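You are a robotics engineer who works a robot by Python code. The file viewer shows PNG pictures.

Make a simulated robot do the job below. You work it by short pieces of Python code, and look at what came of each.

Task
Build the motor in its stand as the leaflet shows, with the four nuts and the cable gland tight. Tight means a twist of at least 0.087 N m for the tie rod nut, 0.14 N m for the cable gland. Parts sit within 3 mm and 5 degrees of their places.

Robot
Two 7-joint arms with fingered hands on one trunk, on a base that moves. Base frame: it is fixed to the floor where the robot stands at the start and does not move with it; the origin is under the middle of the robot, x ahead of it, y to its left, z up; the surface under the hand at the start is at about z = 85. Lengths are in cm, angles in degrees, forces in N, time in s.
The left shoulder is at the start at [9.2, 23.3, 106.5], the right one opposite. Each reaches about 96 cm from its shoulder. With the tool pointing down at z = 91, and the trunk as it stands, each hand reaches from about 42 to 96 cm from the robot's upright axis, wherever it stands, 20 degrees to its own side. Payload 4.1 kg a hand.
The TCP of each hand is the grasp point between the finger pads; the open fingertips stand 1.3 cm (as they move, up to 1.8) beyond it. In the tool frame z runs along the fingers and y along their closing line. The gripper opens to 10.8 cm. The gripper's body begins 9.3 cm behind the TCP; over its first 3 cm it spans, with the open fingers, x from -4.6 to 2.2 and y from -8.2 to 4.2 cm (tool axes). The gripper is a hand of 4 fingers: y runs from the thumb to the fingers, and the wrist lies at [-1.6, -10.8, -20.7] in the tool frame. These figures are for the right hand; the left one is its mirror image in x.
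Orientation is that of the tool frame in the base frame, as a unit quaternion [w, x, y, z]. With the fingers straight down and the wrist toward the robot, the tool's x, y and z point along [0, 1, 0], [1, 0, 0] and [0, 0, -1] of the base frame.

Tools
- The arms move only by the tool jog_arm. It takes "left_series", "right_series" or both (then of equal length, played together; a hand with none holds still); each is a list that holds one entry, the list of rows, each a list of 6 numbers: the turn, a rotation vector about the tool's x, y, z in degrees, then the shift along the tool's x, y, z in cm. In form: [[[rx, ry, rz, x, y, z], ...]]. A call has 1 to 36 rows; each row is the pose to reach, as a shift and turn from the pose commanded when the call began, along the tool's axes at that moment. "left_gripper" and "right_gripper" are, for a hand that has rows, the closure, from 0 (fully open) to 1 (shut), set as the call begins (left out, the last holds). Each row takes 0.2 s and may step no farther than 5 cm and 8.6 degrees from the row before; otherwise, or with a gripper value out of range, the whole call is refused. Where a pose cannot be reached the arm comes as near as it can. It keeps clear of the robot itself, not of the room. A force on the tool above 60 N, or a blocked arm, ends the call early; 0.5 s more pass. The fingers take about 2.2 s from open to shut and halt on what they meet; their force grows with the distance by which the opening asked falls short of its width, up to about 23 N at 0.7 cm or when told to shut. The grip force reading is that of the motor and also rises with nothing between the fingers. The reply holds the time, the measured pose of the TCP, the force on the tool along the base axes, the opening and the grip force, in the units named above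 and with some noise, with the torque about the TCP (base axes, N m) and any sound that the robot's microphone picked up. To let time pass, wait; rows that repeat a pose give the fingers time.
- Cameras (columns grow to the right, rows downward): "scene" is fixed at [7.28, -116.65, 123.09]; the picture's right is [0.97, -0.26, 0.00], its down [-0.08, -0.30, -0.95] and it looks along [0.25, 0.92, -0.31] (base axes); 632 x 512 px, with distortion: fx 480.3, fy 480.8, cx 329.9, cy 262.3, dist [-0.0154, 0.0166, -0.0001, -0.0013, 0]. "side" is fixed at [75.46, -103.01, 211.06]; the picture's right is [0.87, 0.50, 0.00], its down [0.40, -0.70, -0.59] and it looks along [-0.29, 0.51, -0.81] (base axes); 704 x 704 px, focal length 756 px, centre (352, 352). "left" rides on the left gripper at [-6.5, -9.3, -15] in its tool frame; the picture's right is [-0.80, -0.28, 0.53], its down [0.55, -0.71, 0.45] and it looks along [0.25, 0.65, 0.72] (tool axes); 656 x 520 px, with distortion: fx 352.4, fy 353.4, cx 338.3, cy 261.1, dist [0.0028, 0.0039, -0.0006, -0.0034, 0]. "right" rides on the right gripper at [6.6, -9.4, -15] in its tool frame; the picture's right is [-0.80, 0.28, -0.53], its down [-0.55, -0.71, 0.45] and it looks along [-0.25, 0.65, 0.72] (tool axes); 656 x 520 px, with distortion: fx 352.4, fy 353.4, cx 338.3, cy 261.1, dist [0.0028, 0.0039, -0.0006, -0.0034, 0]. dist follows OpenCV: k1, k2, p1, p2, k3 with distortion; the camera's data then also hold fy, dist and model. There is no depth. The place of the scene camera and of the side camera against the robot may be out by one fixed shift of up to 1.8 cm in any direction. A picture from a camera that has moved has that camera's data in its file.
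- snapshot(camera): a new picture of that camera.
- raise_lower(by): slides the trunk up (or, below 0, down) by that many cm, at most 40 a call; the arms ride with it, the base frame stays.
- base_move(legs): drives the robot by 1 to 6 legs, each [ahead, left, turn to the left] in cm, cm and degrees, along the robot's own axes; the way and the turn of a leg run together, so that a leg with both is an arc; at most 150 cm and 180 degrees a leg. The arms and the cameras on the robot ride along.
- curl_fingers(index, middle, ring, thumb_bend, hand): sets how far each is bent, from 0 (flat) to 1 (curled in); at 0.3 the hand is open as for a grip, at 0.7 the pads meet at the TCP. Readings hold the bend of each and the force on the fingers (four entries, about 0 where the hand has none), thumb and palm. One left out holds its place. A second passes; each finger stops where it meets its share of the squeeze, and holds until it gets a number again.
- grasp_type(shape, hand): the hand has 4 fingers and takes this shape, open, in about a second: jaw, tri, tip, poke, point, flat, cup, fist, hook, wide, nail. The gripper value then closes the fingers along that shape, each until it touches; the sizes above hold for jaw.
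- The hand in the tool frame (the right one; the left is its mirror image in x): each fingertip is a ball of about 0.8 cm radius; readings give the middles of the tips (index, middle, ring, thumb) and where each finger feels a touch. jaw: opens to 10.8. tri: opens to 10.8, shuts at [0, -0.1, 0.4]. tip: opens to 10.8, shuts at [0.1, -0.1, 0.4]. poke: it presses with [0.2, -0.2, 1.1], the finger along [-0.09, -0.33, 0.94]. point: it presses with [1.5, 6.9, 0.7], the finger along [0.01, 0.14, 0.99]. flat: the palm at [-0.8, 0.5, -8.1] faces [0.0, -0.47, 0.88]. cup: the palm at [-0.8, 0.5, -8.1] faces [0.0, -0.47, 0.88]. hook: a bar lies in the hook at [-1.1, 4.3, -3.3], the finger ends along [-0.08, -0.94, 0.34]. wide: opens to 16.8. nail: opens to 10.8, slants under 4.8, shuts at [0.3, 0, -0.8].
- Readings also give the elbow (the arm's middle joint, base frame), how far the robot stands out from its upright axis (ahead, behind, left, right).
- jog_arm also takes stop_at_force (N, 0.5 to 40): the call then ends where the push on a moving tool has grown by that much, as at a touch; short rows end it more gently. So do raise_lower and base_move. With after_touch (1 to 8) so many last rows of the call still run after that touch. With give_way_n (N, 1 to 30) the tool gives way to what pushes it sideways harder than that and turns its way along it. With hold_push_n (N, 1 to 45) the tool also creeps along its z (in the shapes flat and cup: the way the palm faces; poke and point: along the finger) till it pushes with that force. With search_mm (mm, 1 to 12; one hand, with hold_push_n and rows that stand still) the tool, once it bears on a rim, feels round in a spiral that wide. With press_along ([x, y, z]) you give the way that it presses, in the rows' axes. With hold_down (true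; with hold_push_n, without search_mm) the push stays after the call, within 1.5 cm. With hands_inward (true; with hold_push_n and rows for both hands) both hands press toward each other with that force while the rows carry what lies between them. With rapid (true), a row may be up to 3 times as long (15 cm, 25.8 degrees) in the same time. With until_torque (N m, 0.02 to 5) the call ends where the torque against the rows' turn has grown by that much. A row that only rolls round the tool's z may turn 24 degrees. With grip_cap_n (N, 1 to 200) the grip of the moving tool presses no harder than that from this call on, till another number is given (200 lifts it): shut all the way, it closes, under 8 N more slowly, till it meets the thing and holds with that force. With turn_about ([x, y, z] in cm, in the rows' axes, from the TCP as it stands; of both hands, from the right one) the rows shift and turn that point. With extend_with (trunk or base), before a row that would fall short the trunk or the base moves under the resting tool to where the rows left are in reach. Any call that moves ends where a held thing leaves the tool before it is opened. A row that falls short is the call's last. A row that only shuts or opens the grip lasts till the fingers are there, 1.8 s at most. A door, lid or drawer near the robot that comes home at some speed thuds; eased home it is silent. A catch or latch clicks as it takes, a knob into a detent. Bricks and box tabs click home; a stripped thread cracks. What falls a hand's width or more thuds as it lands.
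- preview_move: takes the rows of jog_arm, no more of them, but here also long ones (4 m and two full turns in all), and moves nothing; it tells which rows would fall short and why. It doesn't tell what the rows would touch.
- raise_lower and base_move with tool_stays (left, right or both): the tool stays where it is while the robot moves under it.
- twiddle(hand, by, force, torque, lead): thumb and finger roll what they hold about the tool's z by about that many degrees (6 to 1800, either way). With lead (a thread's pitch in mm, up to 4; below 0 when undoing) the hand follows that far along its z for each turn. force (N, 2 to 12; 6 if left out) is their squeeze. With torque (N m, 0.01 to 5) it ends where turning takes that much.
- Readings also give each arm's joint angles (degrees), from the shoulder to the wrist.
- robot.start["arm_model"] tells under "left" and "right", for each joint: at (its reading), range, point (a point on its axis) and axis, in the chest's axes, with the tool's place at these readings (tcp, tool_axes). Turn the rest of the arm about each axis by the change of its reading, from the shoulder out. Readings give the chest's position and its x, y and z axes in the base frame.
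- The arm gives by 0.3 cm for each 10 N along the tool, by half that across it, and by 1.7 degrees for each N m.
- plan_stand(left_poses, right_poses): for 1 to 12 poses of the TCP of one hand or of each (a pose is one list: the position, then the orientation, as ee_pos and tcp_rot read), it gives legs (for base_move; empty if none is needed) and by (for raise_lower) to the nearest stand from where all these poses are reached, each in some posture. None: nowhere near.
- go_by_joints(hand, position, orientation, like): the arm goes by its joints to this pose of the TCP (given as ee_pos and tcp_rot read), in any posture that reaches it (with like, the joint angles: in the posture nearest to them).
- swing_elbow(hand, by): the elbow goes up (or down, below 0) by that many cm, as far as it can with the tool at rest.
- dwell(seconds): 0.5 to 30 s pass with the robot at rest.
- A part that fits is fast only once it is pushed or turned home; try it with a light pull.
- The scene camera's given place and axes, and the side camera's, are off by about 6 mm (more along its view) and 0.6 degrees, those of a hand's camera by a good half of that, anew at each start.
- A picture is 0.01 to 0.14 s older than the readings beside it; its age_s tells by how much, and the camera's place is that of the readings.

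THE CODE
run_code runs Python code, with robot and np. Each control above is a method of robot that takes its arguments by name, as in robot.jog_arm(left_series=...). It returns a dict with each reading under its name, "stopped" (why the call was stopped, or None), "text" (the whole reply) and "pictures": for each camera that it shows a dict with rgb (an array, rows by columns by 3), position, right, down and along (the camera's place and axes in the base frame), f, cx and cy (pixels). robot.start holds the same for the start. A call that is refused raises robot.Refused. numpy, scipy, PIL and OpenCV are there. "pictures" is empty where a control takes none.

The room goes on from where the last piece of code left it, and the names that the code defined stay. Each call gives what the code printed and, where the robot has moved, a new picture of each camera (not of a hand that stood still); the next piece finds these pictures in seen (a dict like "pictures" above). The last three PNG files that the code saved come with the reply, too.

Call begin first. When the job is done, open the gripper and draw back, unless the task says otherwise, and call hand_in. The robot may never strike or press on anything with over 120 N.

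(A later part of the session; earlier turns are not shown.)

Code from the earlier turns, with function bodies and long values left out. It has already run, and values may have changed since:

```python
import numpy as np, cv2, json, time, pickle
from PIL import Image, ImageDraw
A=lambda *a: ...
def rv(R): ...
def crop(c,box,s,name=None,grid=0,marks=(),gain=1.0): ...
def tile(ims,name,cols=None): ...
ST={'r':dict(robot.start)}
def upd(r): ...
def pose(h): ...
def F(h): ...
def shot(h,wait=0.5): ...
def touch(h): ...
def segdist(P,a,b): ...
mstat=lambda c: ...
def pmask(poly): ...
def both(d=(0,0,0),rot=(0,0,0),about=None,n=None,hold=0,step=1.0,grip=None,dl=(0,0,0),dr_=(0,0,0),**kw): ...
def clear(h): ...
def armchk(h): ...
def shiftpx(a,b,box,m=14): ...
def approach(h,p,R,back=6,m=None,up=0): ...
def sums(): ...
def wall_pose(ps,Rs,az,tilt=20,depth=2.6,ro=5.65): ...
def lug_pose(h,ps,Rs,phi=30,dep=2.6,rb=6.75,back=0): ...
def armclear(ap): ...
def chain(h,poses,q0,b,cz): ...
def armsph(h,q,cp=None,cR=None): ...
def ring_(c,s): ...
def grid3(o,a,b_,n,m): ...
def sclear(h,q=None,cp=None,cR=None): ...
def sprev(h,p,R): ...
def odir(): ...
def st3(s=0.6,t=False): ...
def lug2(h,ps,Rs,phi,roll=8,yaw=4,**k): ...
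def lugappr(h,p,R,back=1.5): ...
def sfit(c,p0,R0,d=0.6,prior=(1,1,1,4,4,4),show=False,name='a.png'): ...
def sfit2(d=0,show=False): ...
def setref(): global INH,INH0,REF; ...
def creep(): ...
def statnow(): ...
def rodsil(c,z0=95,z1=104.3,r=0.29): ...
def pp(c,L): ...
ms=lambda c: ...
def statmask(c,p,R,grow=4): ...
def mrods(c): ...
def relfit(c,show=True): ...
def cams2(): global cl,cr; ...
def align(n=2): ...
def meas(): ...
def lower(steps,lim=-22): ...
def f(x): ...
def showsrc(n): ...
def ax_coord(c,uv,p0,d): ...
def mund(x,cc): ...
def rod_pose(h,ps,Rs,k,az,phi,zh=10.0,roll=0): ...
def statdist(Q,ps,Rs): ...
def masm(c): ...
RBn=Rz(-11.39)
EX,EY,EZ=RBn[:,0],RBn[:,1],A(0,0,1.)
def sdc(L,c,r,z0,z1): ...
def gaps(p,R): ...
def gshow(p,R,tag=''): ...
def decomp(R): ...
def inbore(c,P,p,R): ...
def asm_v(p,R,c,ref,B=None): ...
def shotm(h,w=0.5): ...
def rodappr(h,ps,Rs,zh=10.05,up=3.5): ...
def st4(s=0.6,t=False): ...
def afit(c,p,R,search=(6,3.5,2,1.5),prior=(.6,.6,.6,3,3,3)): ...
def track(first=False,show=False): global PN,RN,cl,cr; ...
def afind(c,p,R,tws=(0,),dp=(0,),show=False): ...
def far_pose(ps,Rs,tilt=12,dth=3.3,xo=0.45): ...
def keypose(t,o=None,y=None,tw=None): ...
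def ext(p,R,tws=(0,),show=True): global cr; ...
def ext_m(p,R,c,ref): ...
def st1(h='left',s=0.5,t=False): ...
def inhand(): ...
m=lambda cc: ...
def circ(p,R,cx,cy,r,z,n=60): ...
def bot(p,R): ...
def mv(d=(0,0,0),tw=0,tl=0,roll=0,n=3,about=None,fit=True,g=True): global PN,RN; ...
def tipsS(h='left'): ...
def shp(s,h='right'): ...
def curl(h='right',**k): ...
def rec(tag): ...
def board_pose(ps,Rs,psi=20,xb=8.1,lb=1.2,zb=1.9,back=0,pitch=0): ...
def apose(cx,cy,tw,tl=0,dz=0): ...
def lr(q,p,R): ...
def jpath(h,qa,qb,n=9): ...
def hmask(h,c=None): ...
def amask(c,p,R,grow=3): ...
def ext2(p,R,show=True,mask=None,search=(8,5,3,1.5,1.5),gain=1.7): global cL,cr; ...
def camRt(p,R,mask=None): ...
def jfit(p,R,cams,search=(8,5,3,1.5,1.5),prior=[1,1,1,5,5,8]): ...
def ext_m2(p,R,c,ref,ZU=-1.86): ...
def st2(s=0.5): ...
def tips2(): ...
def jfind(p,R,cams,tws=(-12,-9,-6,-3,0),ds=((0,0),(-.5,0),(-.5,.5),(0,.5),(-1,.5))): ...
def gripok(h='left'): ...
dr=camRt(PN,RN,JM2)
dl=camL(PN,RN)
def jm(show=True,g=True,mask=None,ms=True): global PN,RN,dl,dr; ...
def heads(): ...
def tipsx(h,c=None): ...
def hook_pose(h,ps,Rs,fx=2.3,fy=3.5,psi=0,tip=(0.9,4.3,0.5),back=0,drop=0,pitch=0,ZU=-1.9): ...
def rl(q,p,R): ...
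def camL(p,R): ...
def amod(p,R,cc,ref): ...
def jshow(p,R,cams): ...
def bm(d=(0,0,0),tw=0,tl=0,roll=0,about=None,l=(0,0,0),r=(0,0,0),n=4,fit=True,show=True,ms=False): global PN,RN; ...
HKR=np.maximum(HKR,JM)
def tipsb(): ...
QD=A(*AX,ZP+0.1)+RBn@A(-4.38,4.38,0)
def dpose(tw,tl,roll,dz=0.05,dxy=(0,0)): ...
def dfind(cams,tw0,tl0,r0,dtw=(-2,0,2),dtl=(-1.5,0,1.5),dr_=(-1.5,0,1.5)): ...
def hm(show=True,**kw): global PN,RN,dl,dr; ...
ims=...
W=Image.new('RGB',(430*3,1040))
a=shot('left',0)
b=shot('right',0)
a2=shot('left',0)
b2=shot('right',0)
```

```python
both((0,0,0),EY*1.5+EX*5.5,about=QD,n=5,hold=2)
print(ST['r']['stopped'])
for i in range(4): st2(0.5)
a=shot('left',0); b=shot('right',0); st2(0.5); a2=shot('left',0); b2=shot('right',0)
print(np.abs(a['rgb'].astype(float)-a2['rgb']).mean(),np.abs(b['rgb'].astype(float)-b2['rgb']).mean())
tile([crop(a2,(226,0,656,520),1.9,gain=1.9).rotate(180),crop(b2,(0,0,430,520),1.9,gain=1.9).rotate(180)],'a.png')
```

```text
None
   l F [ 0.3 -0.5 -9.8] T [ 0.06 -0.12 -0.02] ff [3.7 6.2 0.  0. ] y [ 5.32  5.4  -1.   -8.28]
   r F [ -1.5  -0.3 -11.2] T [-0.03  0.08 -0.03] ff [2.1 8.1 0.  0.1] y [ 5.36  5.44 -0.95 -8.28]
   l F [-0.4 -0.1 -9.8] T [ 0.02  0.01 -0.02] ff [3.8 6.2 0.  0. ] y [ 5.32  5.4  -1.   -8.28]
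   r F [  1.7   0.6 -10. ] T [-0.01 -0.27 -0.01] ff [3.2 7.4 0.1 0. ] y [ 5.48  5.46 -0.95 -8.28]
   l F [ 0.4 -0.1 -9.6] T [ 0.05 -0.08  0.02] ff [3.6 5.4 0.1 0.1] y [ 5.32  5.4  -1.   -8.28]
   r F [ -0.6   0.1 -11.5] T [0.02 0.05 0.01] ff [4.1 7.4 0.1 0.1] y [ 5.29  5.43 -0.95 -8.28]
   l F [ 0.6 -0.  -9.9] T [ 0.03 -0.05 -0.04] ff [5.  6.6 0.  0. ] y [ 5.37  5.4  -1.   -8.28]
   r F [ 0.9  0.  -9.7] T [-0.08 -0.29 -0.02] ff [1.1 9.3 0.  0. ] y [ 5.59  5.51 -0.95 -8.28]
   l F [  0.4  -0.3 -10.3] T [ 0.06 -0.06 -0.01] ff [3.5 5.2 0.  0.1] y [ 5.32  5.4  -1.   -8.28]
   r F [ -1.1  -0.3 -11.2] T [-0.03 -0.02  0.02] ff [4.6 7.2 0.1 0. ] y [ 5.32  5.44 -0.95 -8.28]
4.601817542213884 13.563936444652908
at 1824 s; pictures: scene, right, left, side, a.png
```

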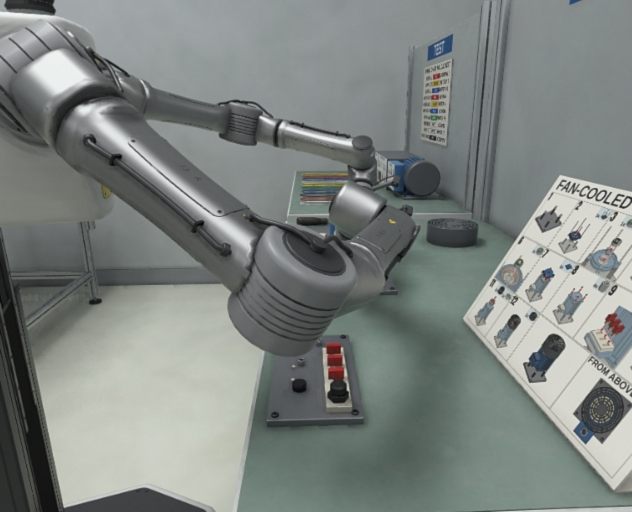

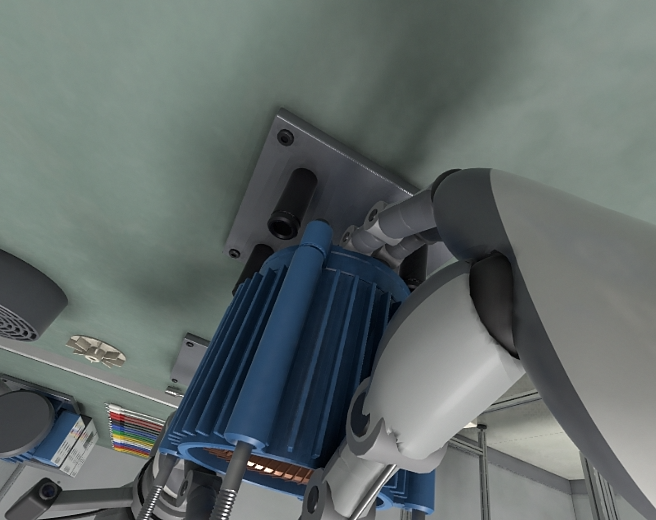

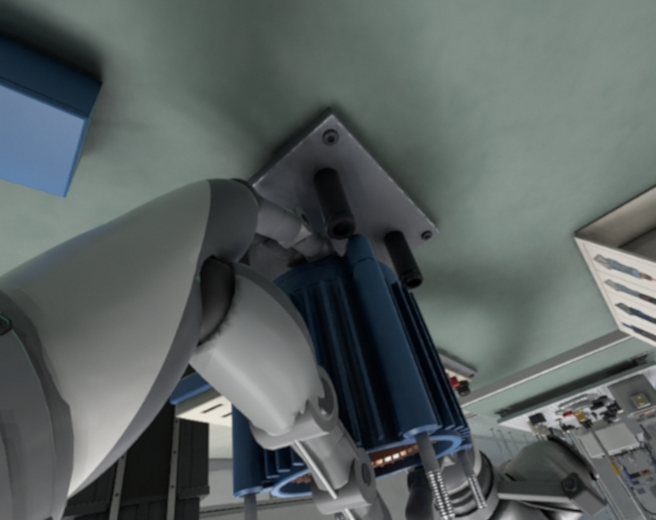

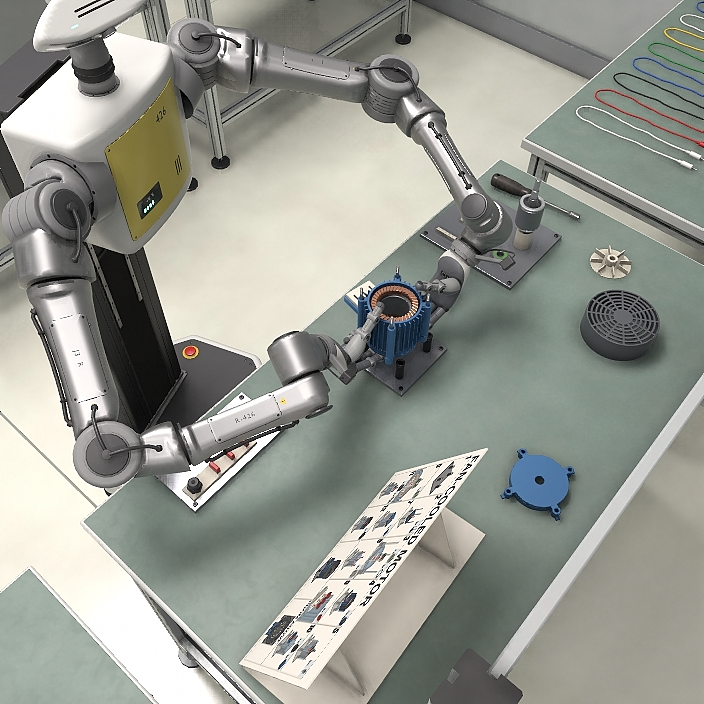

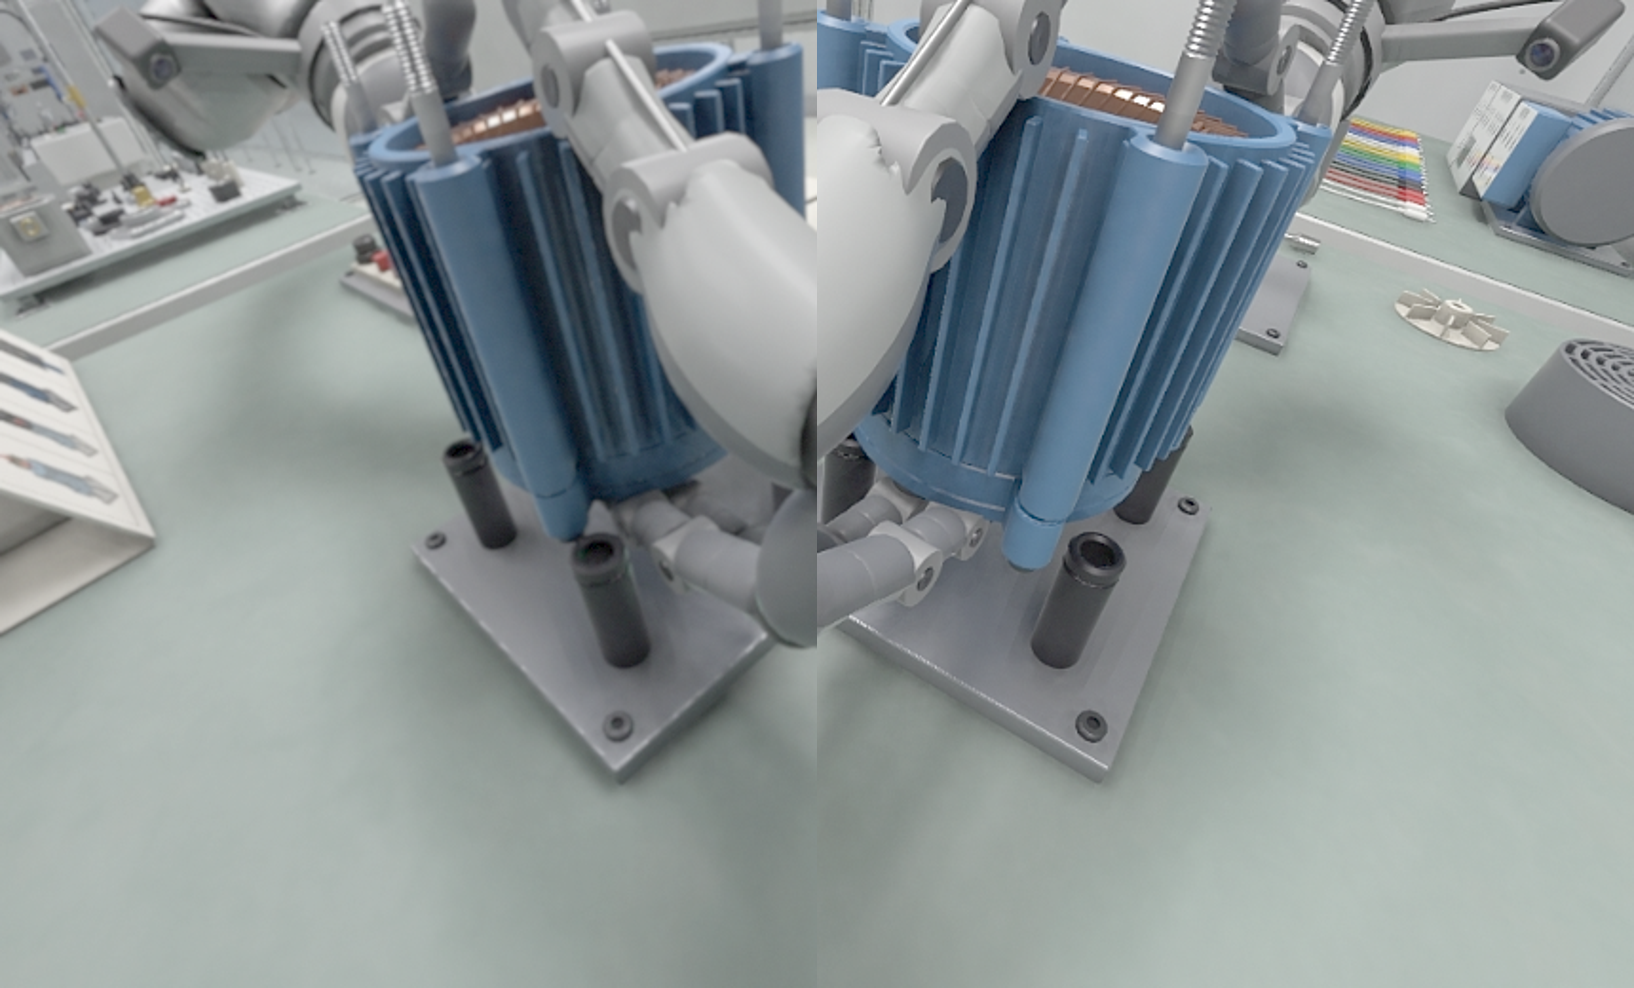

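```python
PN,RN=dpose(-11,2,0)
def refit(show=True,**kw):
    global PN,RN,dl,dr
    dr=camRt(PN,RN,HKR); dl=camL(PN,RN)
    tv,tw=decomp(RN)
    p,R=dfind([dl,dr],tw,tv[1],tv[0],**kw); PN,RN=jfit(p,R,[dl,dr],search=(3,2,1.5)); heads(); tipsx('left'); tipsx('right'); tipsb()
    if show: jshow(PN,RN,[dl,dr])
refit(); print(dl['shift'],dr['shift'])
for i in range(6):
    r=upd(robot.dwell(seconds=0.5)); print(pose('right')[0].round(2),rv(pose('right')[1]@dr['tR'].T).round(2),F('right').round(1),A(r['right_joints']).round(1) if 'right_joints' in r else '')
print([k for k in r.keys()])
```

```text
[(153, [-0.75, -0.64, 0.38], [-0.5, -0.1], np.float64(-11.1)), (150, [-0.72, -0.59, 0.37], [0.3, -0.5], np.float64(-11.0)), (148, [-0.74, -0.64, 0.37], [-0.5, -0.2], np.float64(-11.2)), (147, [-0.79, -0.73, 0.41], [-0.7, 0.2], np.float64(-11.0)), (146, [-0.76, -0.64, 0.42], [-0.8, 0.0], np.float64(-11.3))]
   fit ['l', 'r'] bottom [-0.73 -0.63  0.36] tilt [-0.4 -0.3] tw -11.2 used 274/718 med 0.56px in 0.54
   heads A(-1.49,0.29,-0.07)|1.52 B(-1.66,-1.40,-0.02)|2.17 C(0.03,-1.57,-0.07)|1.57 D(0.20,0.13,-0.12)|0.24  coverA 0.82 D -0.15
   tips left [[-2.01, -3.09, -2.55], [-0.48, -2.89, -2.48], [1.51, -10.0, 4.05], [-1.26, -4.4, 11.17]] [0.36, 0.35, 1.0, 0.01]
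   tips right [[-1.79, 2.9, -2.57], [0.17, 3.06, -2.5], [0.99, 10.5, 4.06], [-0.92, 4.25, 11.19]] [0.36, 0.35, 1.0, 0.03]
   bench left [[1.84, 2.0, -0.5], [0.31, 2.1, -0.43]] dir [-0.1  -0.99  0.01]
   bench right [[0.47, -3.83, -0.48], [-1.49, -3.6, -0.42]] dir [ 0.1   0.99 -0.01]
[-0.2  -0.21 -0.02] [-0.09  0.1  -0.04]
[ 37.04 -23.51  95.58] [-0.08 -0.42 -0.31] [ 3.  -0.6 -9.7] 
[ 36.79 -23.35  95.56] [-0.11 -0.17 -0.05] [ -1.8   1.4 -12.7] 
[ 37.28 -23.47  95.57] [ 0.02 -0.36 -0.22] [  1.7  -0.2 -10.6] 
[ 36.9  -23.34  95.61] [-0.03 -0.1  -0.31] [ -1.9   0.5 -12. ] 
[ 37.13 -23.36  95.66] [-0.05 -0.26 -0.15] [ 1.8 -1.  -9.7] 
[ 36.84 -23.47  95.66] [-0.13 -0.25 -0.13] [ -2.2   0.3 -10.3] 
['stopped', 'text', 'clock', 'left_ee_pos', 'left_tcp_rot', 'left_wrist_force', 'left_mean force', 'left_torque', 'left_gripper_width', 'left_grip_force', 'left_shape', 'left_bend', 'left_finger forces', 'left_fingertips', 'left_touch', 'left_joint angles', 'left_elbow', 'right_ee_pos', 'right_tcp_rot', 'right_wrist_force', 'right_mean force', 'right_torque', 'right_gripper_width', 'right_grip_force', 'right_shape', 'right_bend', 'right_finger forces', 'right_fingertips', 'right_touch', 'right_joint angles', 'right_elbow', 'trunk travel left (down, up)', 'robot x, y, heading', 'stands out', 'chest position', 'chest axes', 'stops so far', 'pictures']
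at 1827 s; pictures: scene, side, a.png
```

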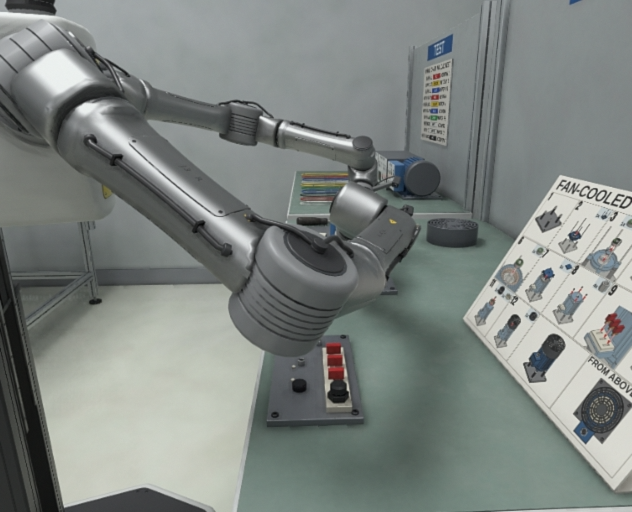

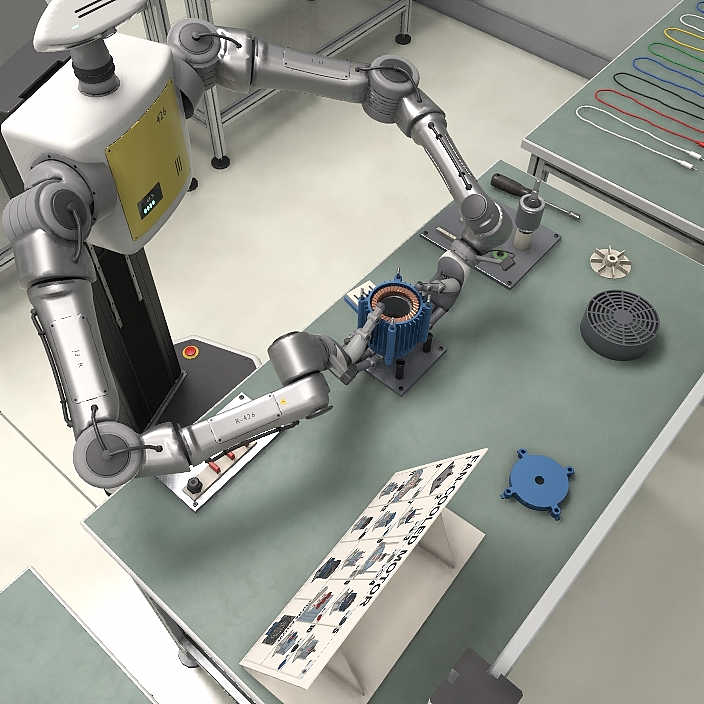

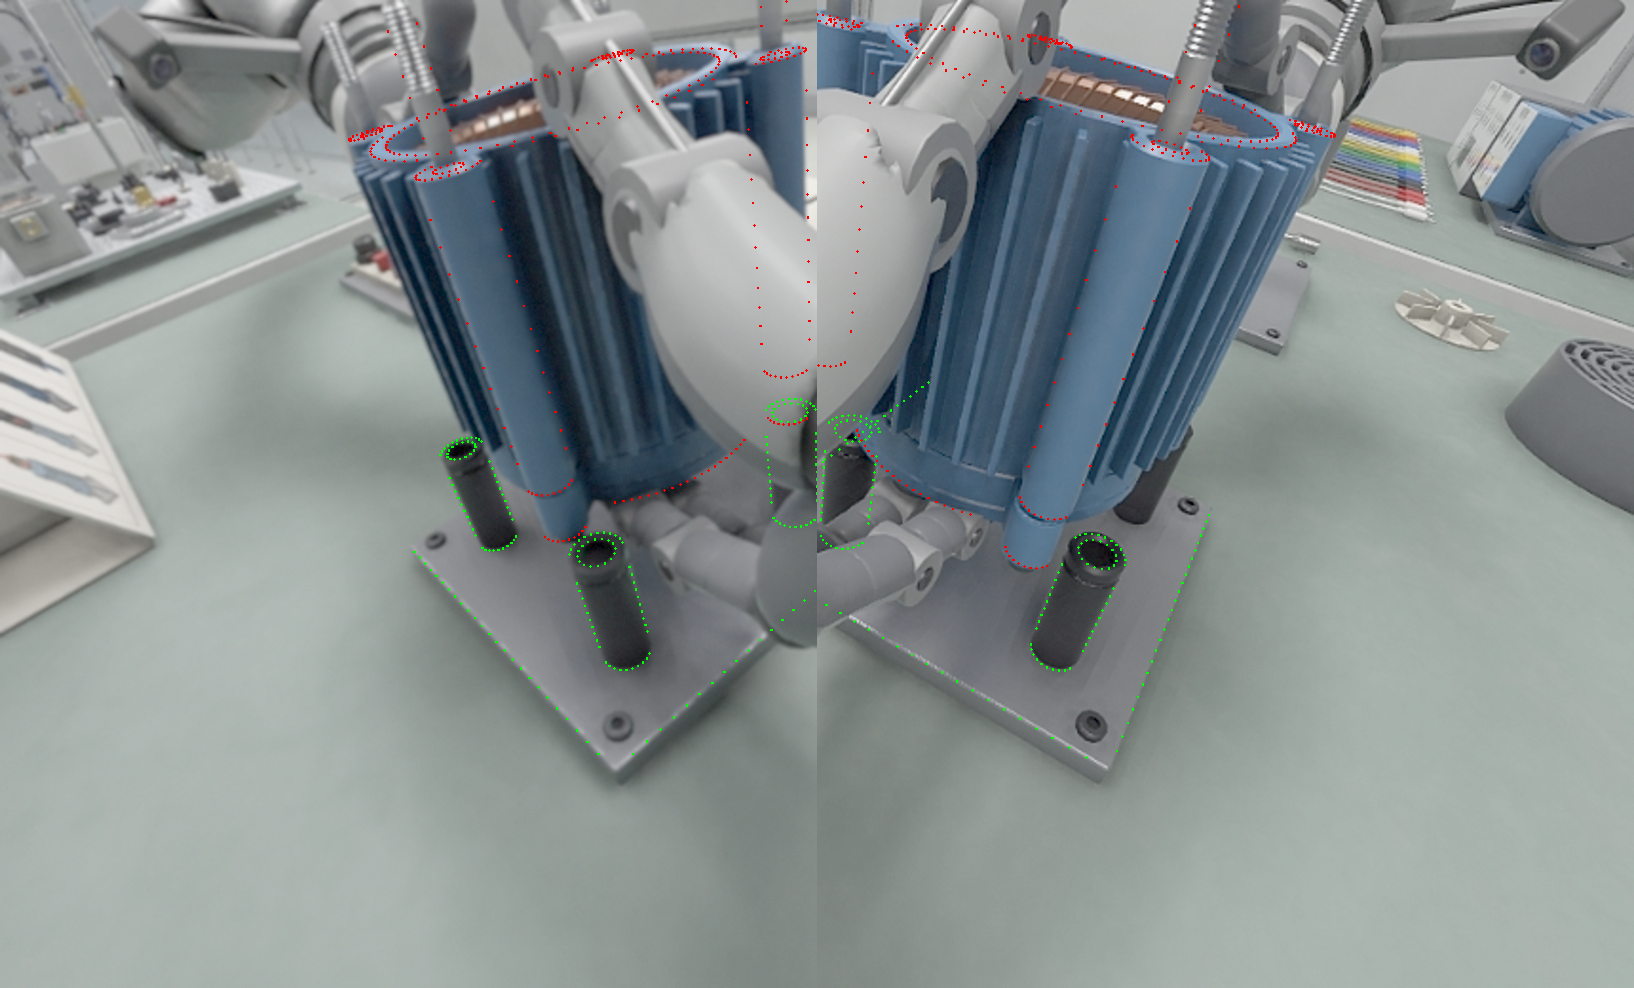

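```python
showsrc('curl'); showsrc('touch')
def thumb_to(h,bs,lim=1.0):
    for b in bs:
        r=upd(robot.curl_fingers(thumb_bend=float(b),hand=h)); ff=A(r[h+'_finger forces'])
        c=dl if h=='left' else dr
        p,R=pose(h); S=(A(r[h+'_fingertips'])[3]@R.T+p+c['shift']-PN)@RN
        print(h,b,'ff',ff,'bend',r[h+'_bend'],'tip',r[h+'_fingertips'][3],'stator',S.round(2),'F',(F(h)@RBn).round(1),r[h+'_touch'])
        if ff[4]>lim or r['stopped']: break
thumb_to('left',[0.06,0.10,0.13,0.16])
```

```text
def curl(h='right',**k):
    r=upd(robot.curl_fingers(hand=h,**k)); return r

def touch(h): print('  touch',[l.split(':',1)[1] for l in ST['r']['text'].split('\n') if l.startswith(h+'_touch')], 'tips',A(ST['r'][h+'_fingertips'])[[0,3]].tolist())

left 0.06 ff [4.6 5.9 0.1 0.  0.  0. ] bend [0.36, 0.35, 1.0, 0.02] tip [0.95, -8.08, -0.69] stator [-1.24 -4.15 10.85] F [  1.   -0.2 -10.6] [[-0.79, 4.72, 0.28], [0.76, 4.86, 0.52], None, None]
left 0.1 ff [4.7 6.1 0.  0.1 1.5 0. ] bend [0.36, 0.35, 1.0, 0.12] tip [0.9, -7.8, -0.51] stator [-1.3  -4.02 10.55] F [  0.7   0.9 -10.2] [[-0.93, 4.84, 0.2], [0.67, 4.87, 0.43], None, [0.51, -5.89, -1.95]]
at 1830 s; pictures: scene, left, side
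```

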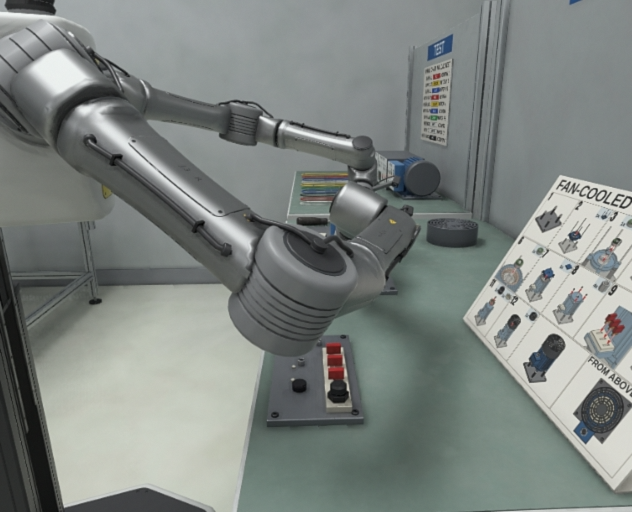

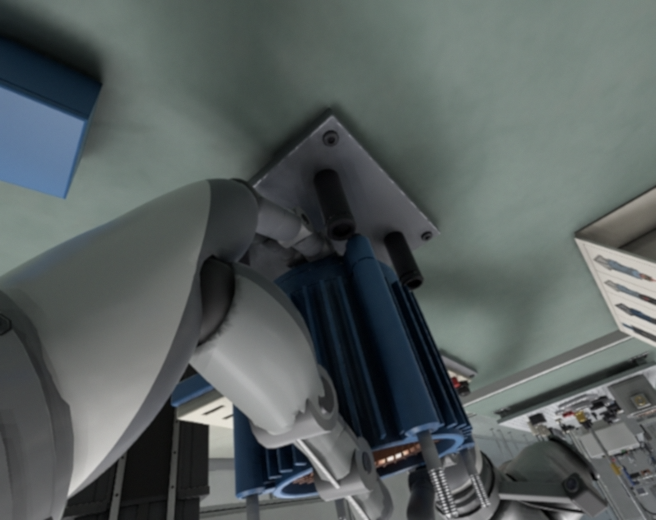

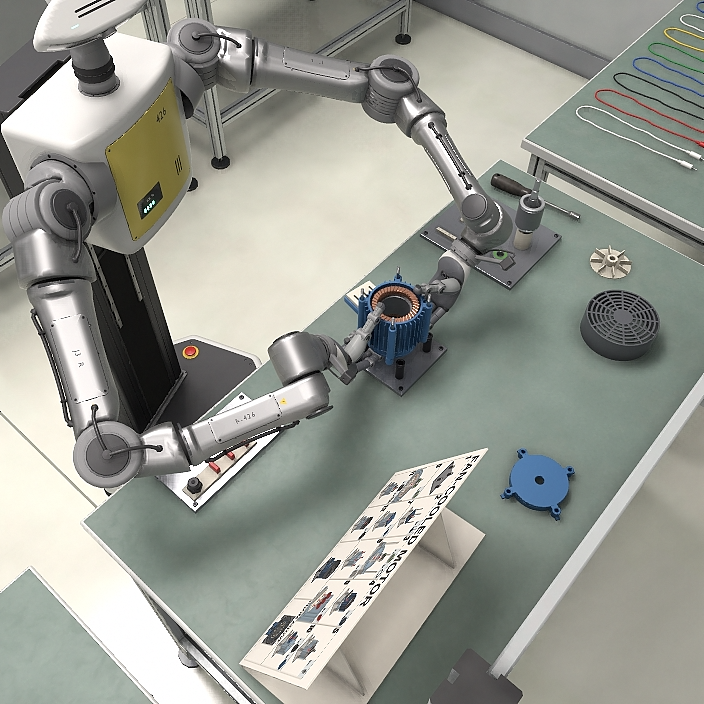

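```python
thumb_to('right',[0.06,0.09,0.11,0.13,0.15],lim=1.5)
for i in range(4): st2(0.5); print(pose('right')[0].round(2),pose('left')[0].round(2))
```

```text
right 0.06 ff [3.9 7.6 0.1 0.  0.  0. ] bend [0.35, 0.35, 1.0, 0.01] tip [-0.99, -8.12, -0.7] stator [-0.84  4.14 10.89] F [  1.3  -0.5 -11.6] [[0.39, 4.91, -1.12], [-1.1, 4.97, 0.42], None, None]
right 0.09 ff [4.2 8.4 0.  0.  1.8 0.1] bend [0.35, 0.35, 1.0, 0.07] tip [-0.99, -7.93, -0.57] stator [-0.75  4.   10.69] F [ -0.3  -0.5 -11. ] [[0.39, 4.91, 0.27], [-1.16, 5.0, 0.34], None, [-0.46, -5.94, -2.12]]
   l F [ 1.3 -0.3 -9.6] T [-0.02 -0.11  0.01] ff [4.7 6.  0.  1.7] y [ 5.26  5.4  -1.   -7.84]
   r F [-2.3 -0.8 -9.8] T [-0.04  0.1   0.02] ff [3.8 8.5 0.  2.3] y [ 5.4   5.52 -0.95 -7.74]
[ 36.83 -23.45  95.62] [ 40.35 -17.11  95.57]
   l F [ 1.6  0.1 -8.8] T [-0.05 -0.03  0.02] ff [4.6 5.8 0.  2.1] y [ 5.26  5.4  -1.   -7.84]
   r F [  0.5  -1.2 -11.2] T [-0.02 -0.32  0.  ] ff [6.  8.  0.1 1.5] y [ 5.33  5.45 -0.95 -7.68]
[ 37.17 -23.55  95.43] [ 40.39 -17.14  95.53]
   l F [ 1.2  0.1 -9.3] T [-0.04 -0.1   0.02] ff [4.5 6.4 0.  1.8] y [ 5.26  5.4  -1.   -7.85]
   r F [ -1.2  -0.9 -10.6] T [-0.07  0.09  0.01] ff [0.4 9.2 0.1 0.4] y [ 5.62  5.48 -0.95 -7.68]
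[ 36.78 -23.28  95.7 ] [ 40.15 -16.99  95.61]
   l F [ 1.4  0.6 -8.4] T [-0.03  0.05  0.01] ff [4.5 5.7 0.  1.6] y [ 5.26  5.4  -1.   -7.81]
   r F [ 0.  -1.  -9.8] T [-0.06 -0.32  0.01] ff [3.3 8.  0.  0.6] y [ 5.43  5.52 -0.95 -7.86]
[ 37.15 -23.51  95.56] [ 40.36 -17.05  95.51]
at 1835 s; pictures: scene, right, left, side
```

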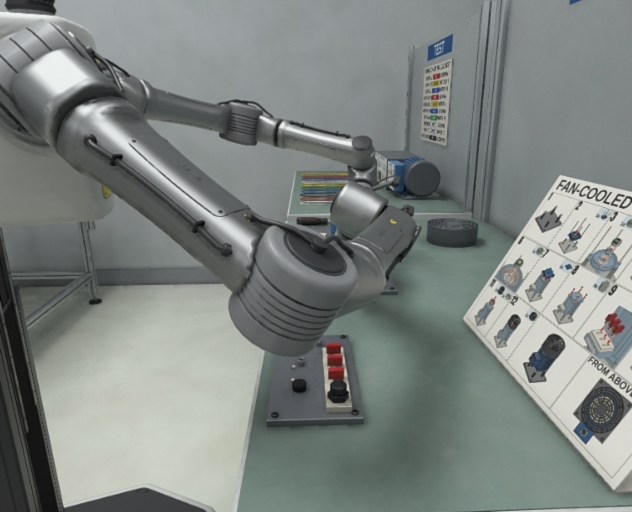

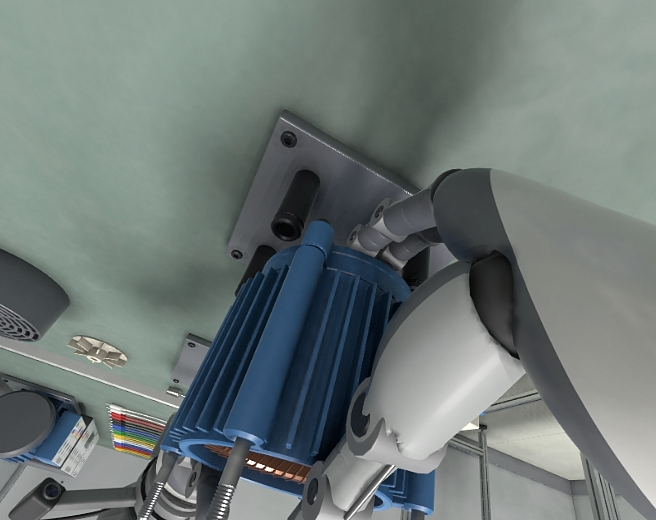

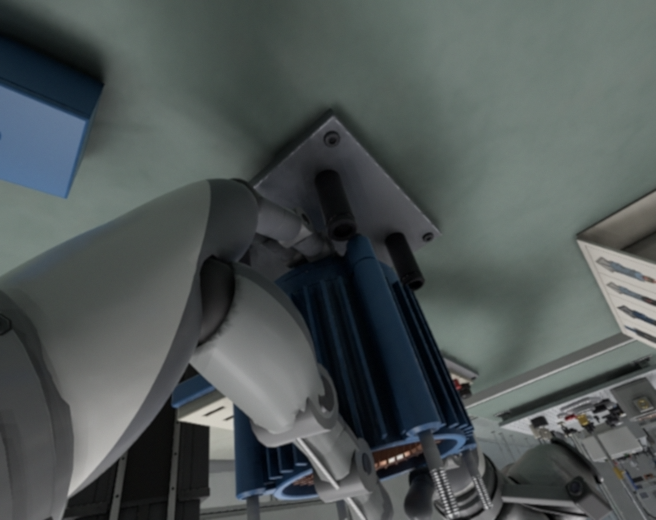

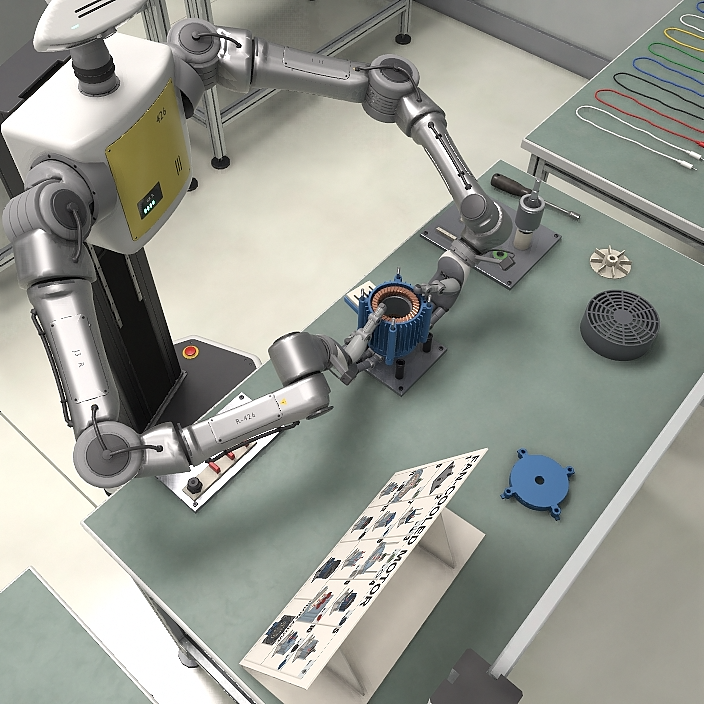

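```python
thumb_to('left',[0.13,0.16,0.19],lim=3.5)
thumb_to('right',[0.12,0.15,0.18],lim=3.5)
for i in range(4): st2(0.5); print(pose('right')[0].round(2),pose('left')[0].round(2))
```

```text
left 0.13 ff [6.1 6.5 0.  0.  5.7 0.1] bend [0.36, 0.35, 1.0, 0.11] tip [0.88, -7.58, -0.4] stator [-1.53 -3.9  10.26] F [-0.3  1.2 -6.7] [[-0.86, 4.83, 0.19], [0.8, 4.85, 0.56], None, [0.6, -5.93, -1.82]]
right 0.12 ff [5.1 9.2 0.  0.  3.9 0. ] bend [0.35, 0.35, 1.0, 0.21] tip [-0.91, -7.63, -0.34] stator [-0.86  3.75 10.38] F [  1.9  -2.8 -10.6] [[0.48, 4.94, 0.1], [-1.39, 5.04, 0.44], None, [-0.52, -5.77, -2.01]]
   l F [ 0.8  1.4 -7.8] T [-0.26 -0.03  0.  ] ff [5.9 6.8 0.  6.8] y [ 5.26  5.54 -1.   -7.75]
   r F [ -2.8  -1.5 -12.1] T [-0.06  0.16 -0.01] ff [5.1 7.4 0.  0.2] y [ 5.19  5.42 -0.95 -8.25]
[ 36.85 -23.42  95.59] [ 40.38 -16.96  95.7 ]
   l F [ 2.   2.1 -7.6] T [-0.32  0.19 -0.04] ff [6.6 7.2 0.  8.4] y [ 5.44  5.54 -1.   -7.75]
   r F [  0.9  -1.2 -10.9] T [-0.02 -0.48 -0.04] ff [3.8 9.2 0.  3.9] y [ 5.47  5.51 -0.95 -7.48]
[ 37.19 -23.52  95.7 ] [ 40.33 -17.    95.52]
   l F [ 1.3  2.4 -7.8] T [-0.25 -0.09  0.05] ff [5.2 6.4 0.  5.4] y [ 5.27  5.41 -1.   -7.59]
   r F [ -2.   -2.1 -11.3] T [-0.05  0.21 -0.03] ff [6.3 7.4 0.1 2.7] y [ 5.29  5.35 -0.95 -7.69]
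[ 36.76 -23.46  95.44] [ 40.32 -16.91  95.51]
   l F [ 0.7  2.3 -7.7] T [-0.27  0.08 -0.03] ff [5.4 6.4 0.  5.6] y [ 5.27  5.41 -1.   -7.64]
   r F [ -0.1  -0.8 -10.8] T [-0.11 -0.3   0.01] ff [2.9 8.5 0.1 0.3] y [ 5.47  5.54 -0.95 -7.77]
[ 37.17 -23.52  95.71] [ 40.29 -16.95  95.6 ]
at 1840 s; pictures: scene, right, left, side
```

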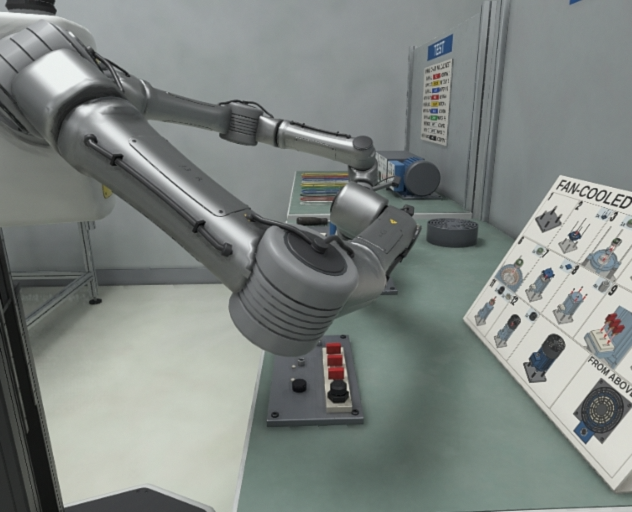

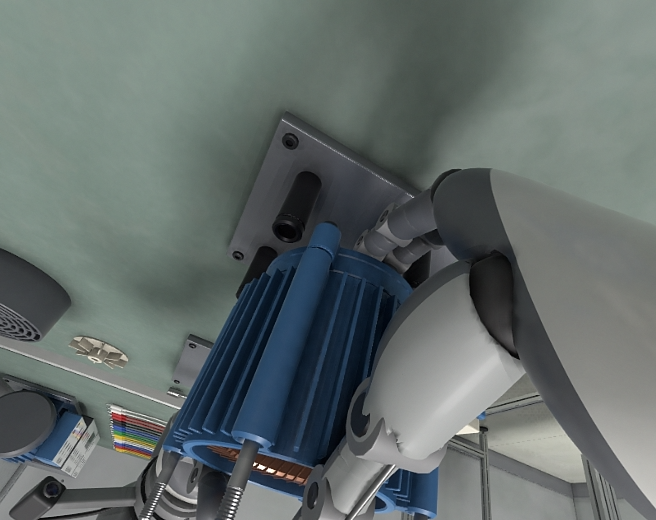

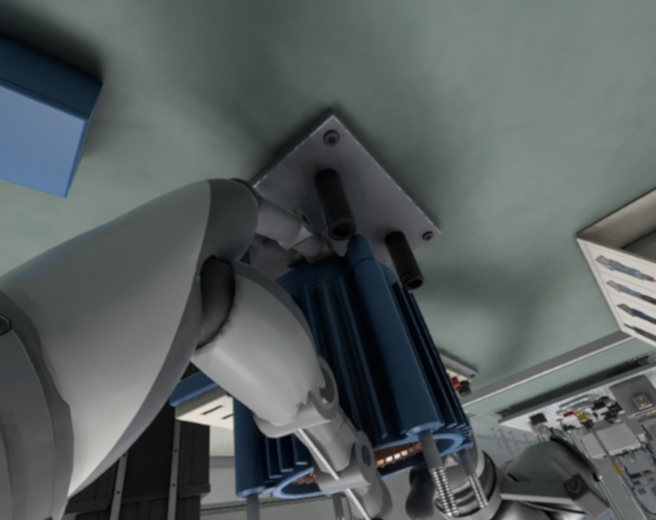

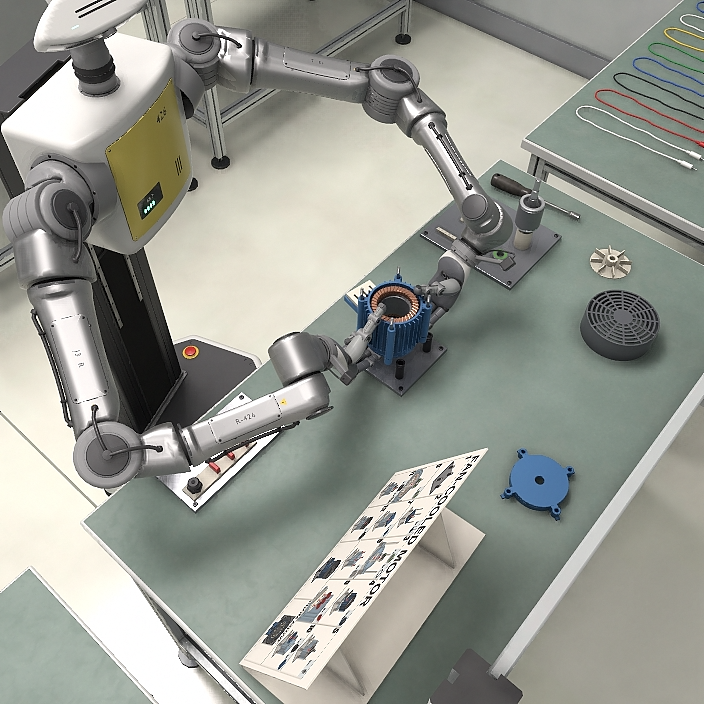

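```python
def watch(n=4):
    Y=[]
    for i in range(n):
        st2(0.5); Y.append([A(ST['r'][h+'_fingertips'])[0,1] for h in ('left','right')])
    Y=A(Y); return np.ptp(Y,axis=0)
bm(tl=-4.5,roll=-5,about=QD,r=(0,0,0.15),fit=False,n=6)
w=watch(4); print(w)
if w[0]>0.5:
    print('rocking: back'); bm(tl=4.5,roll=5,about=QD,r=(0,0,-0.15),fit=False,n=4)
refit()
```

```text
l F [-0.1  0.6 -2.2] T [ 0.07 -0.04  0.01] ff [2.9 5.3 0.  6.5] y [ 5.01  5.16 -1.   -7.17]
   r F [ -1.2  -1.1 -17.9] T [ 0.09  0.17 -0.02] ff [9.5 8.8 0.  0.8] y [ 5.62  5.8  -0.95 -7.77]
   l F [-0.1 -0.1 -2.3] T [ 0.08  0.15 -0.01] ff [3.  5.2 0.  6. ] y [ 5.01  5.22 -1.   -7.17]
   r F [  0.9  -1.4 -17.1] T [ 0.01 -0.31 -0.03] ff [8.9 9.6 0.1 0.4] y [ 5.67  5.82 -0.95 -7.77]
   l F [-0.1  0.8 -2.2] T [ 0.13 -0.02  0.  ] ff [3.3 5.5 0.1 6.8] y [ 5.01  5.11 -1.   -7.17]
   r F [ -0.4  -0.9 -17.4] T [0.09 0.25 0.01] ff [10.   8.4  0.1  1. ] y [ 5.49  5.76 -0.95 -7.77]
   l F [ 0.1  0.6 -2.4] T [ 0.01  0.15 -0.07] ff [3.  5.1 0.  6.6] y [ 5.01  5.23 -1.   -7.17]
   r F [  0.   -1.3 -17.6] T [-0.02 -0.24 -0.02] ff [9.8 9.6 0.  0.9] y [ 5.59  5.81 -0.95 -7.77]
   l F [-0.2  0.4 -2.3] T [ 0.06 -0.02  0.  ] ff [3.7 5.6 0.1 6.9] y [ 5.    5.09 -1.   -7.17]
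   r F [  0.   -0.8 -17.2] T [ 0.14  0.19 -0.01] ff [8.5 9.6 0.  0.3] y [ 5.63  5.83 -0.95 -7.77]
[0.01 0.18]
[(127, [-0.8, -0.7, 1.11], [-2.0, -8.0], np.float64(-10.2)), (109, [-0.74, -0.59, 1.32], [-4.4, -7.1], np.float64(-10.0)), (105, [-0.89, -0.44, 1.31], [-5.2, -6.0], np.float64(-11.5)), (104, [-0.93, -0.69, 1.52], [-6.8, -6.4], np.float64(-12.0)), (104, [-0.96, -0.49, 1.2], [-3.7, -6.5], np.float64(-11.9))]
   fit ['l', 'r'] bottom [-0.77 -0.68  1.09] tilt [-1.9 -8.3] tw -10.1 used 242/684 med 0.62px in 0.48
   heads A(-1.37,0.14,0.04)|1.38 B(-1.60,-1.38,1.34)|2.11 C(-0.05,-1.52,1.28)|1.52 D(0.18,-0.00,-0.01)|0.18  coverA 0.88 D -0.16
   tips left [[-2.04, -3.26, -2.55], [-0.5, -3.07, -2.4], [1.13, -10.6, 3.47], [-2.03, -4.64, 9.69]] [0.38, 0.37, 1.0, 0.36]
   tips right [[-1.68, 2.87, -2.61], [0.31, 2.98, -2.51], [0.82, 9.9, 4.95], [-1.4, 3.05, 11.03]] [0.34, 0.32, 1.0, 0.15]
   bench left [[1.91, 2.15, 0.52], [0.36, 2.23, 0.45]] dir [-0.1  -0.99  0.08]
   bench right [[0.49, -3.82, 0.45], [-1.48, -3.58, 0.26]] dir [ 0.11  0.99 -0.08]
at 1845 s; pictures: scene, right, left, side, a.png
```

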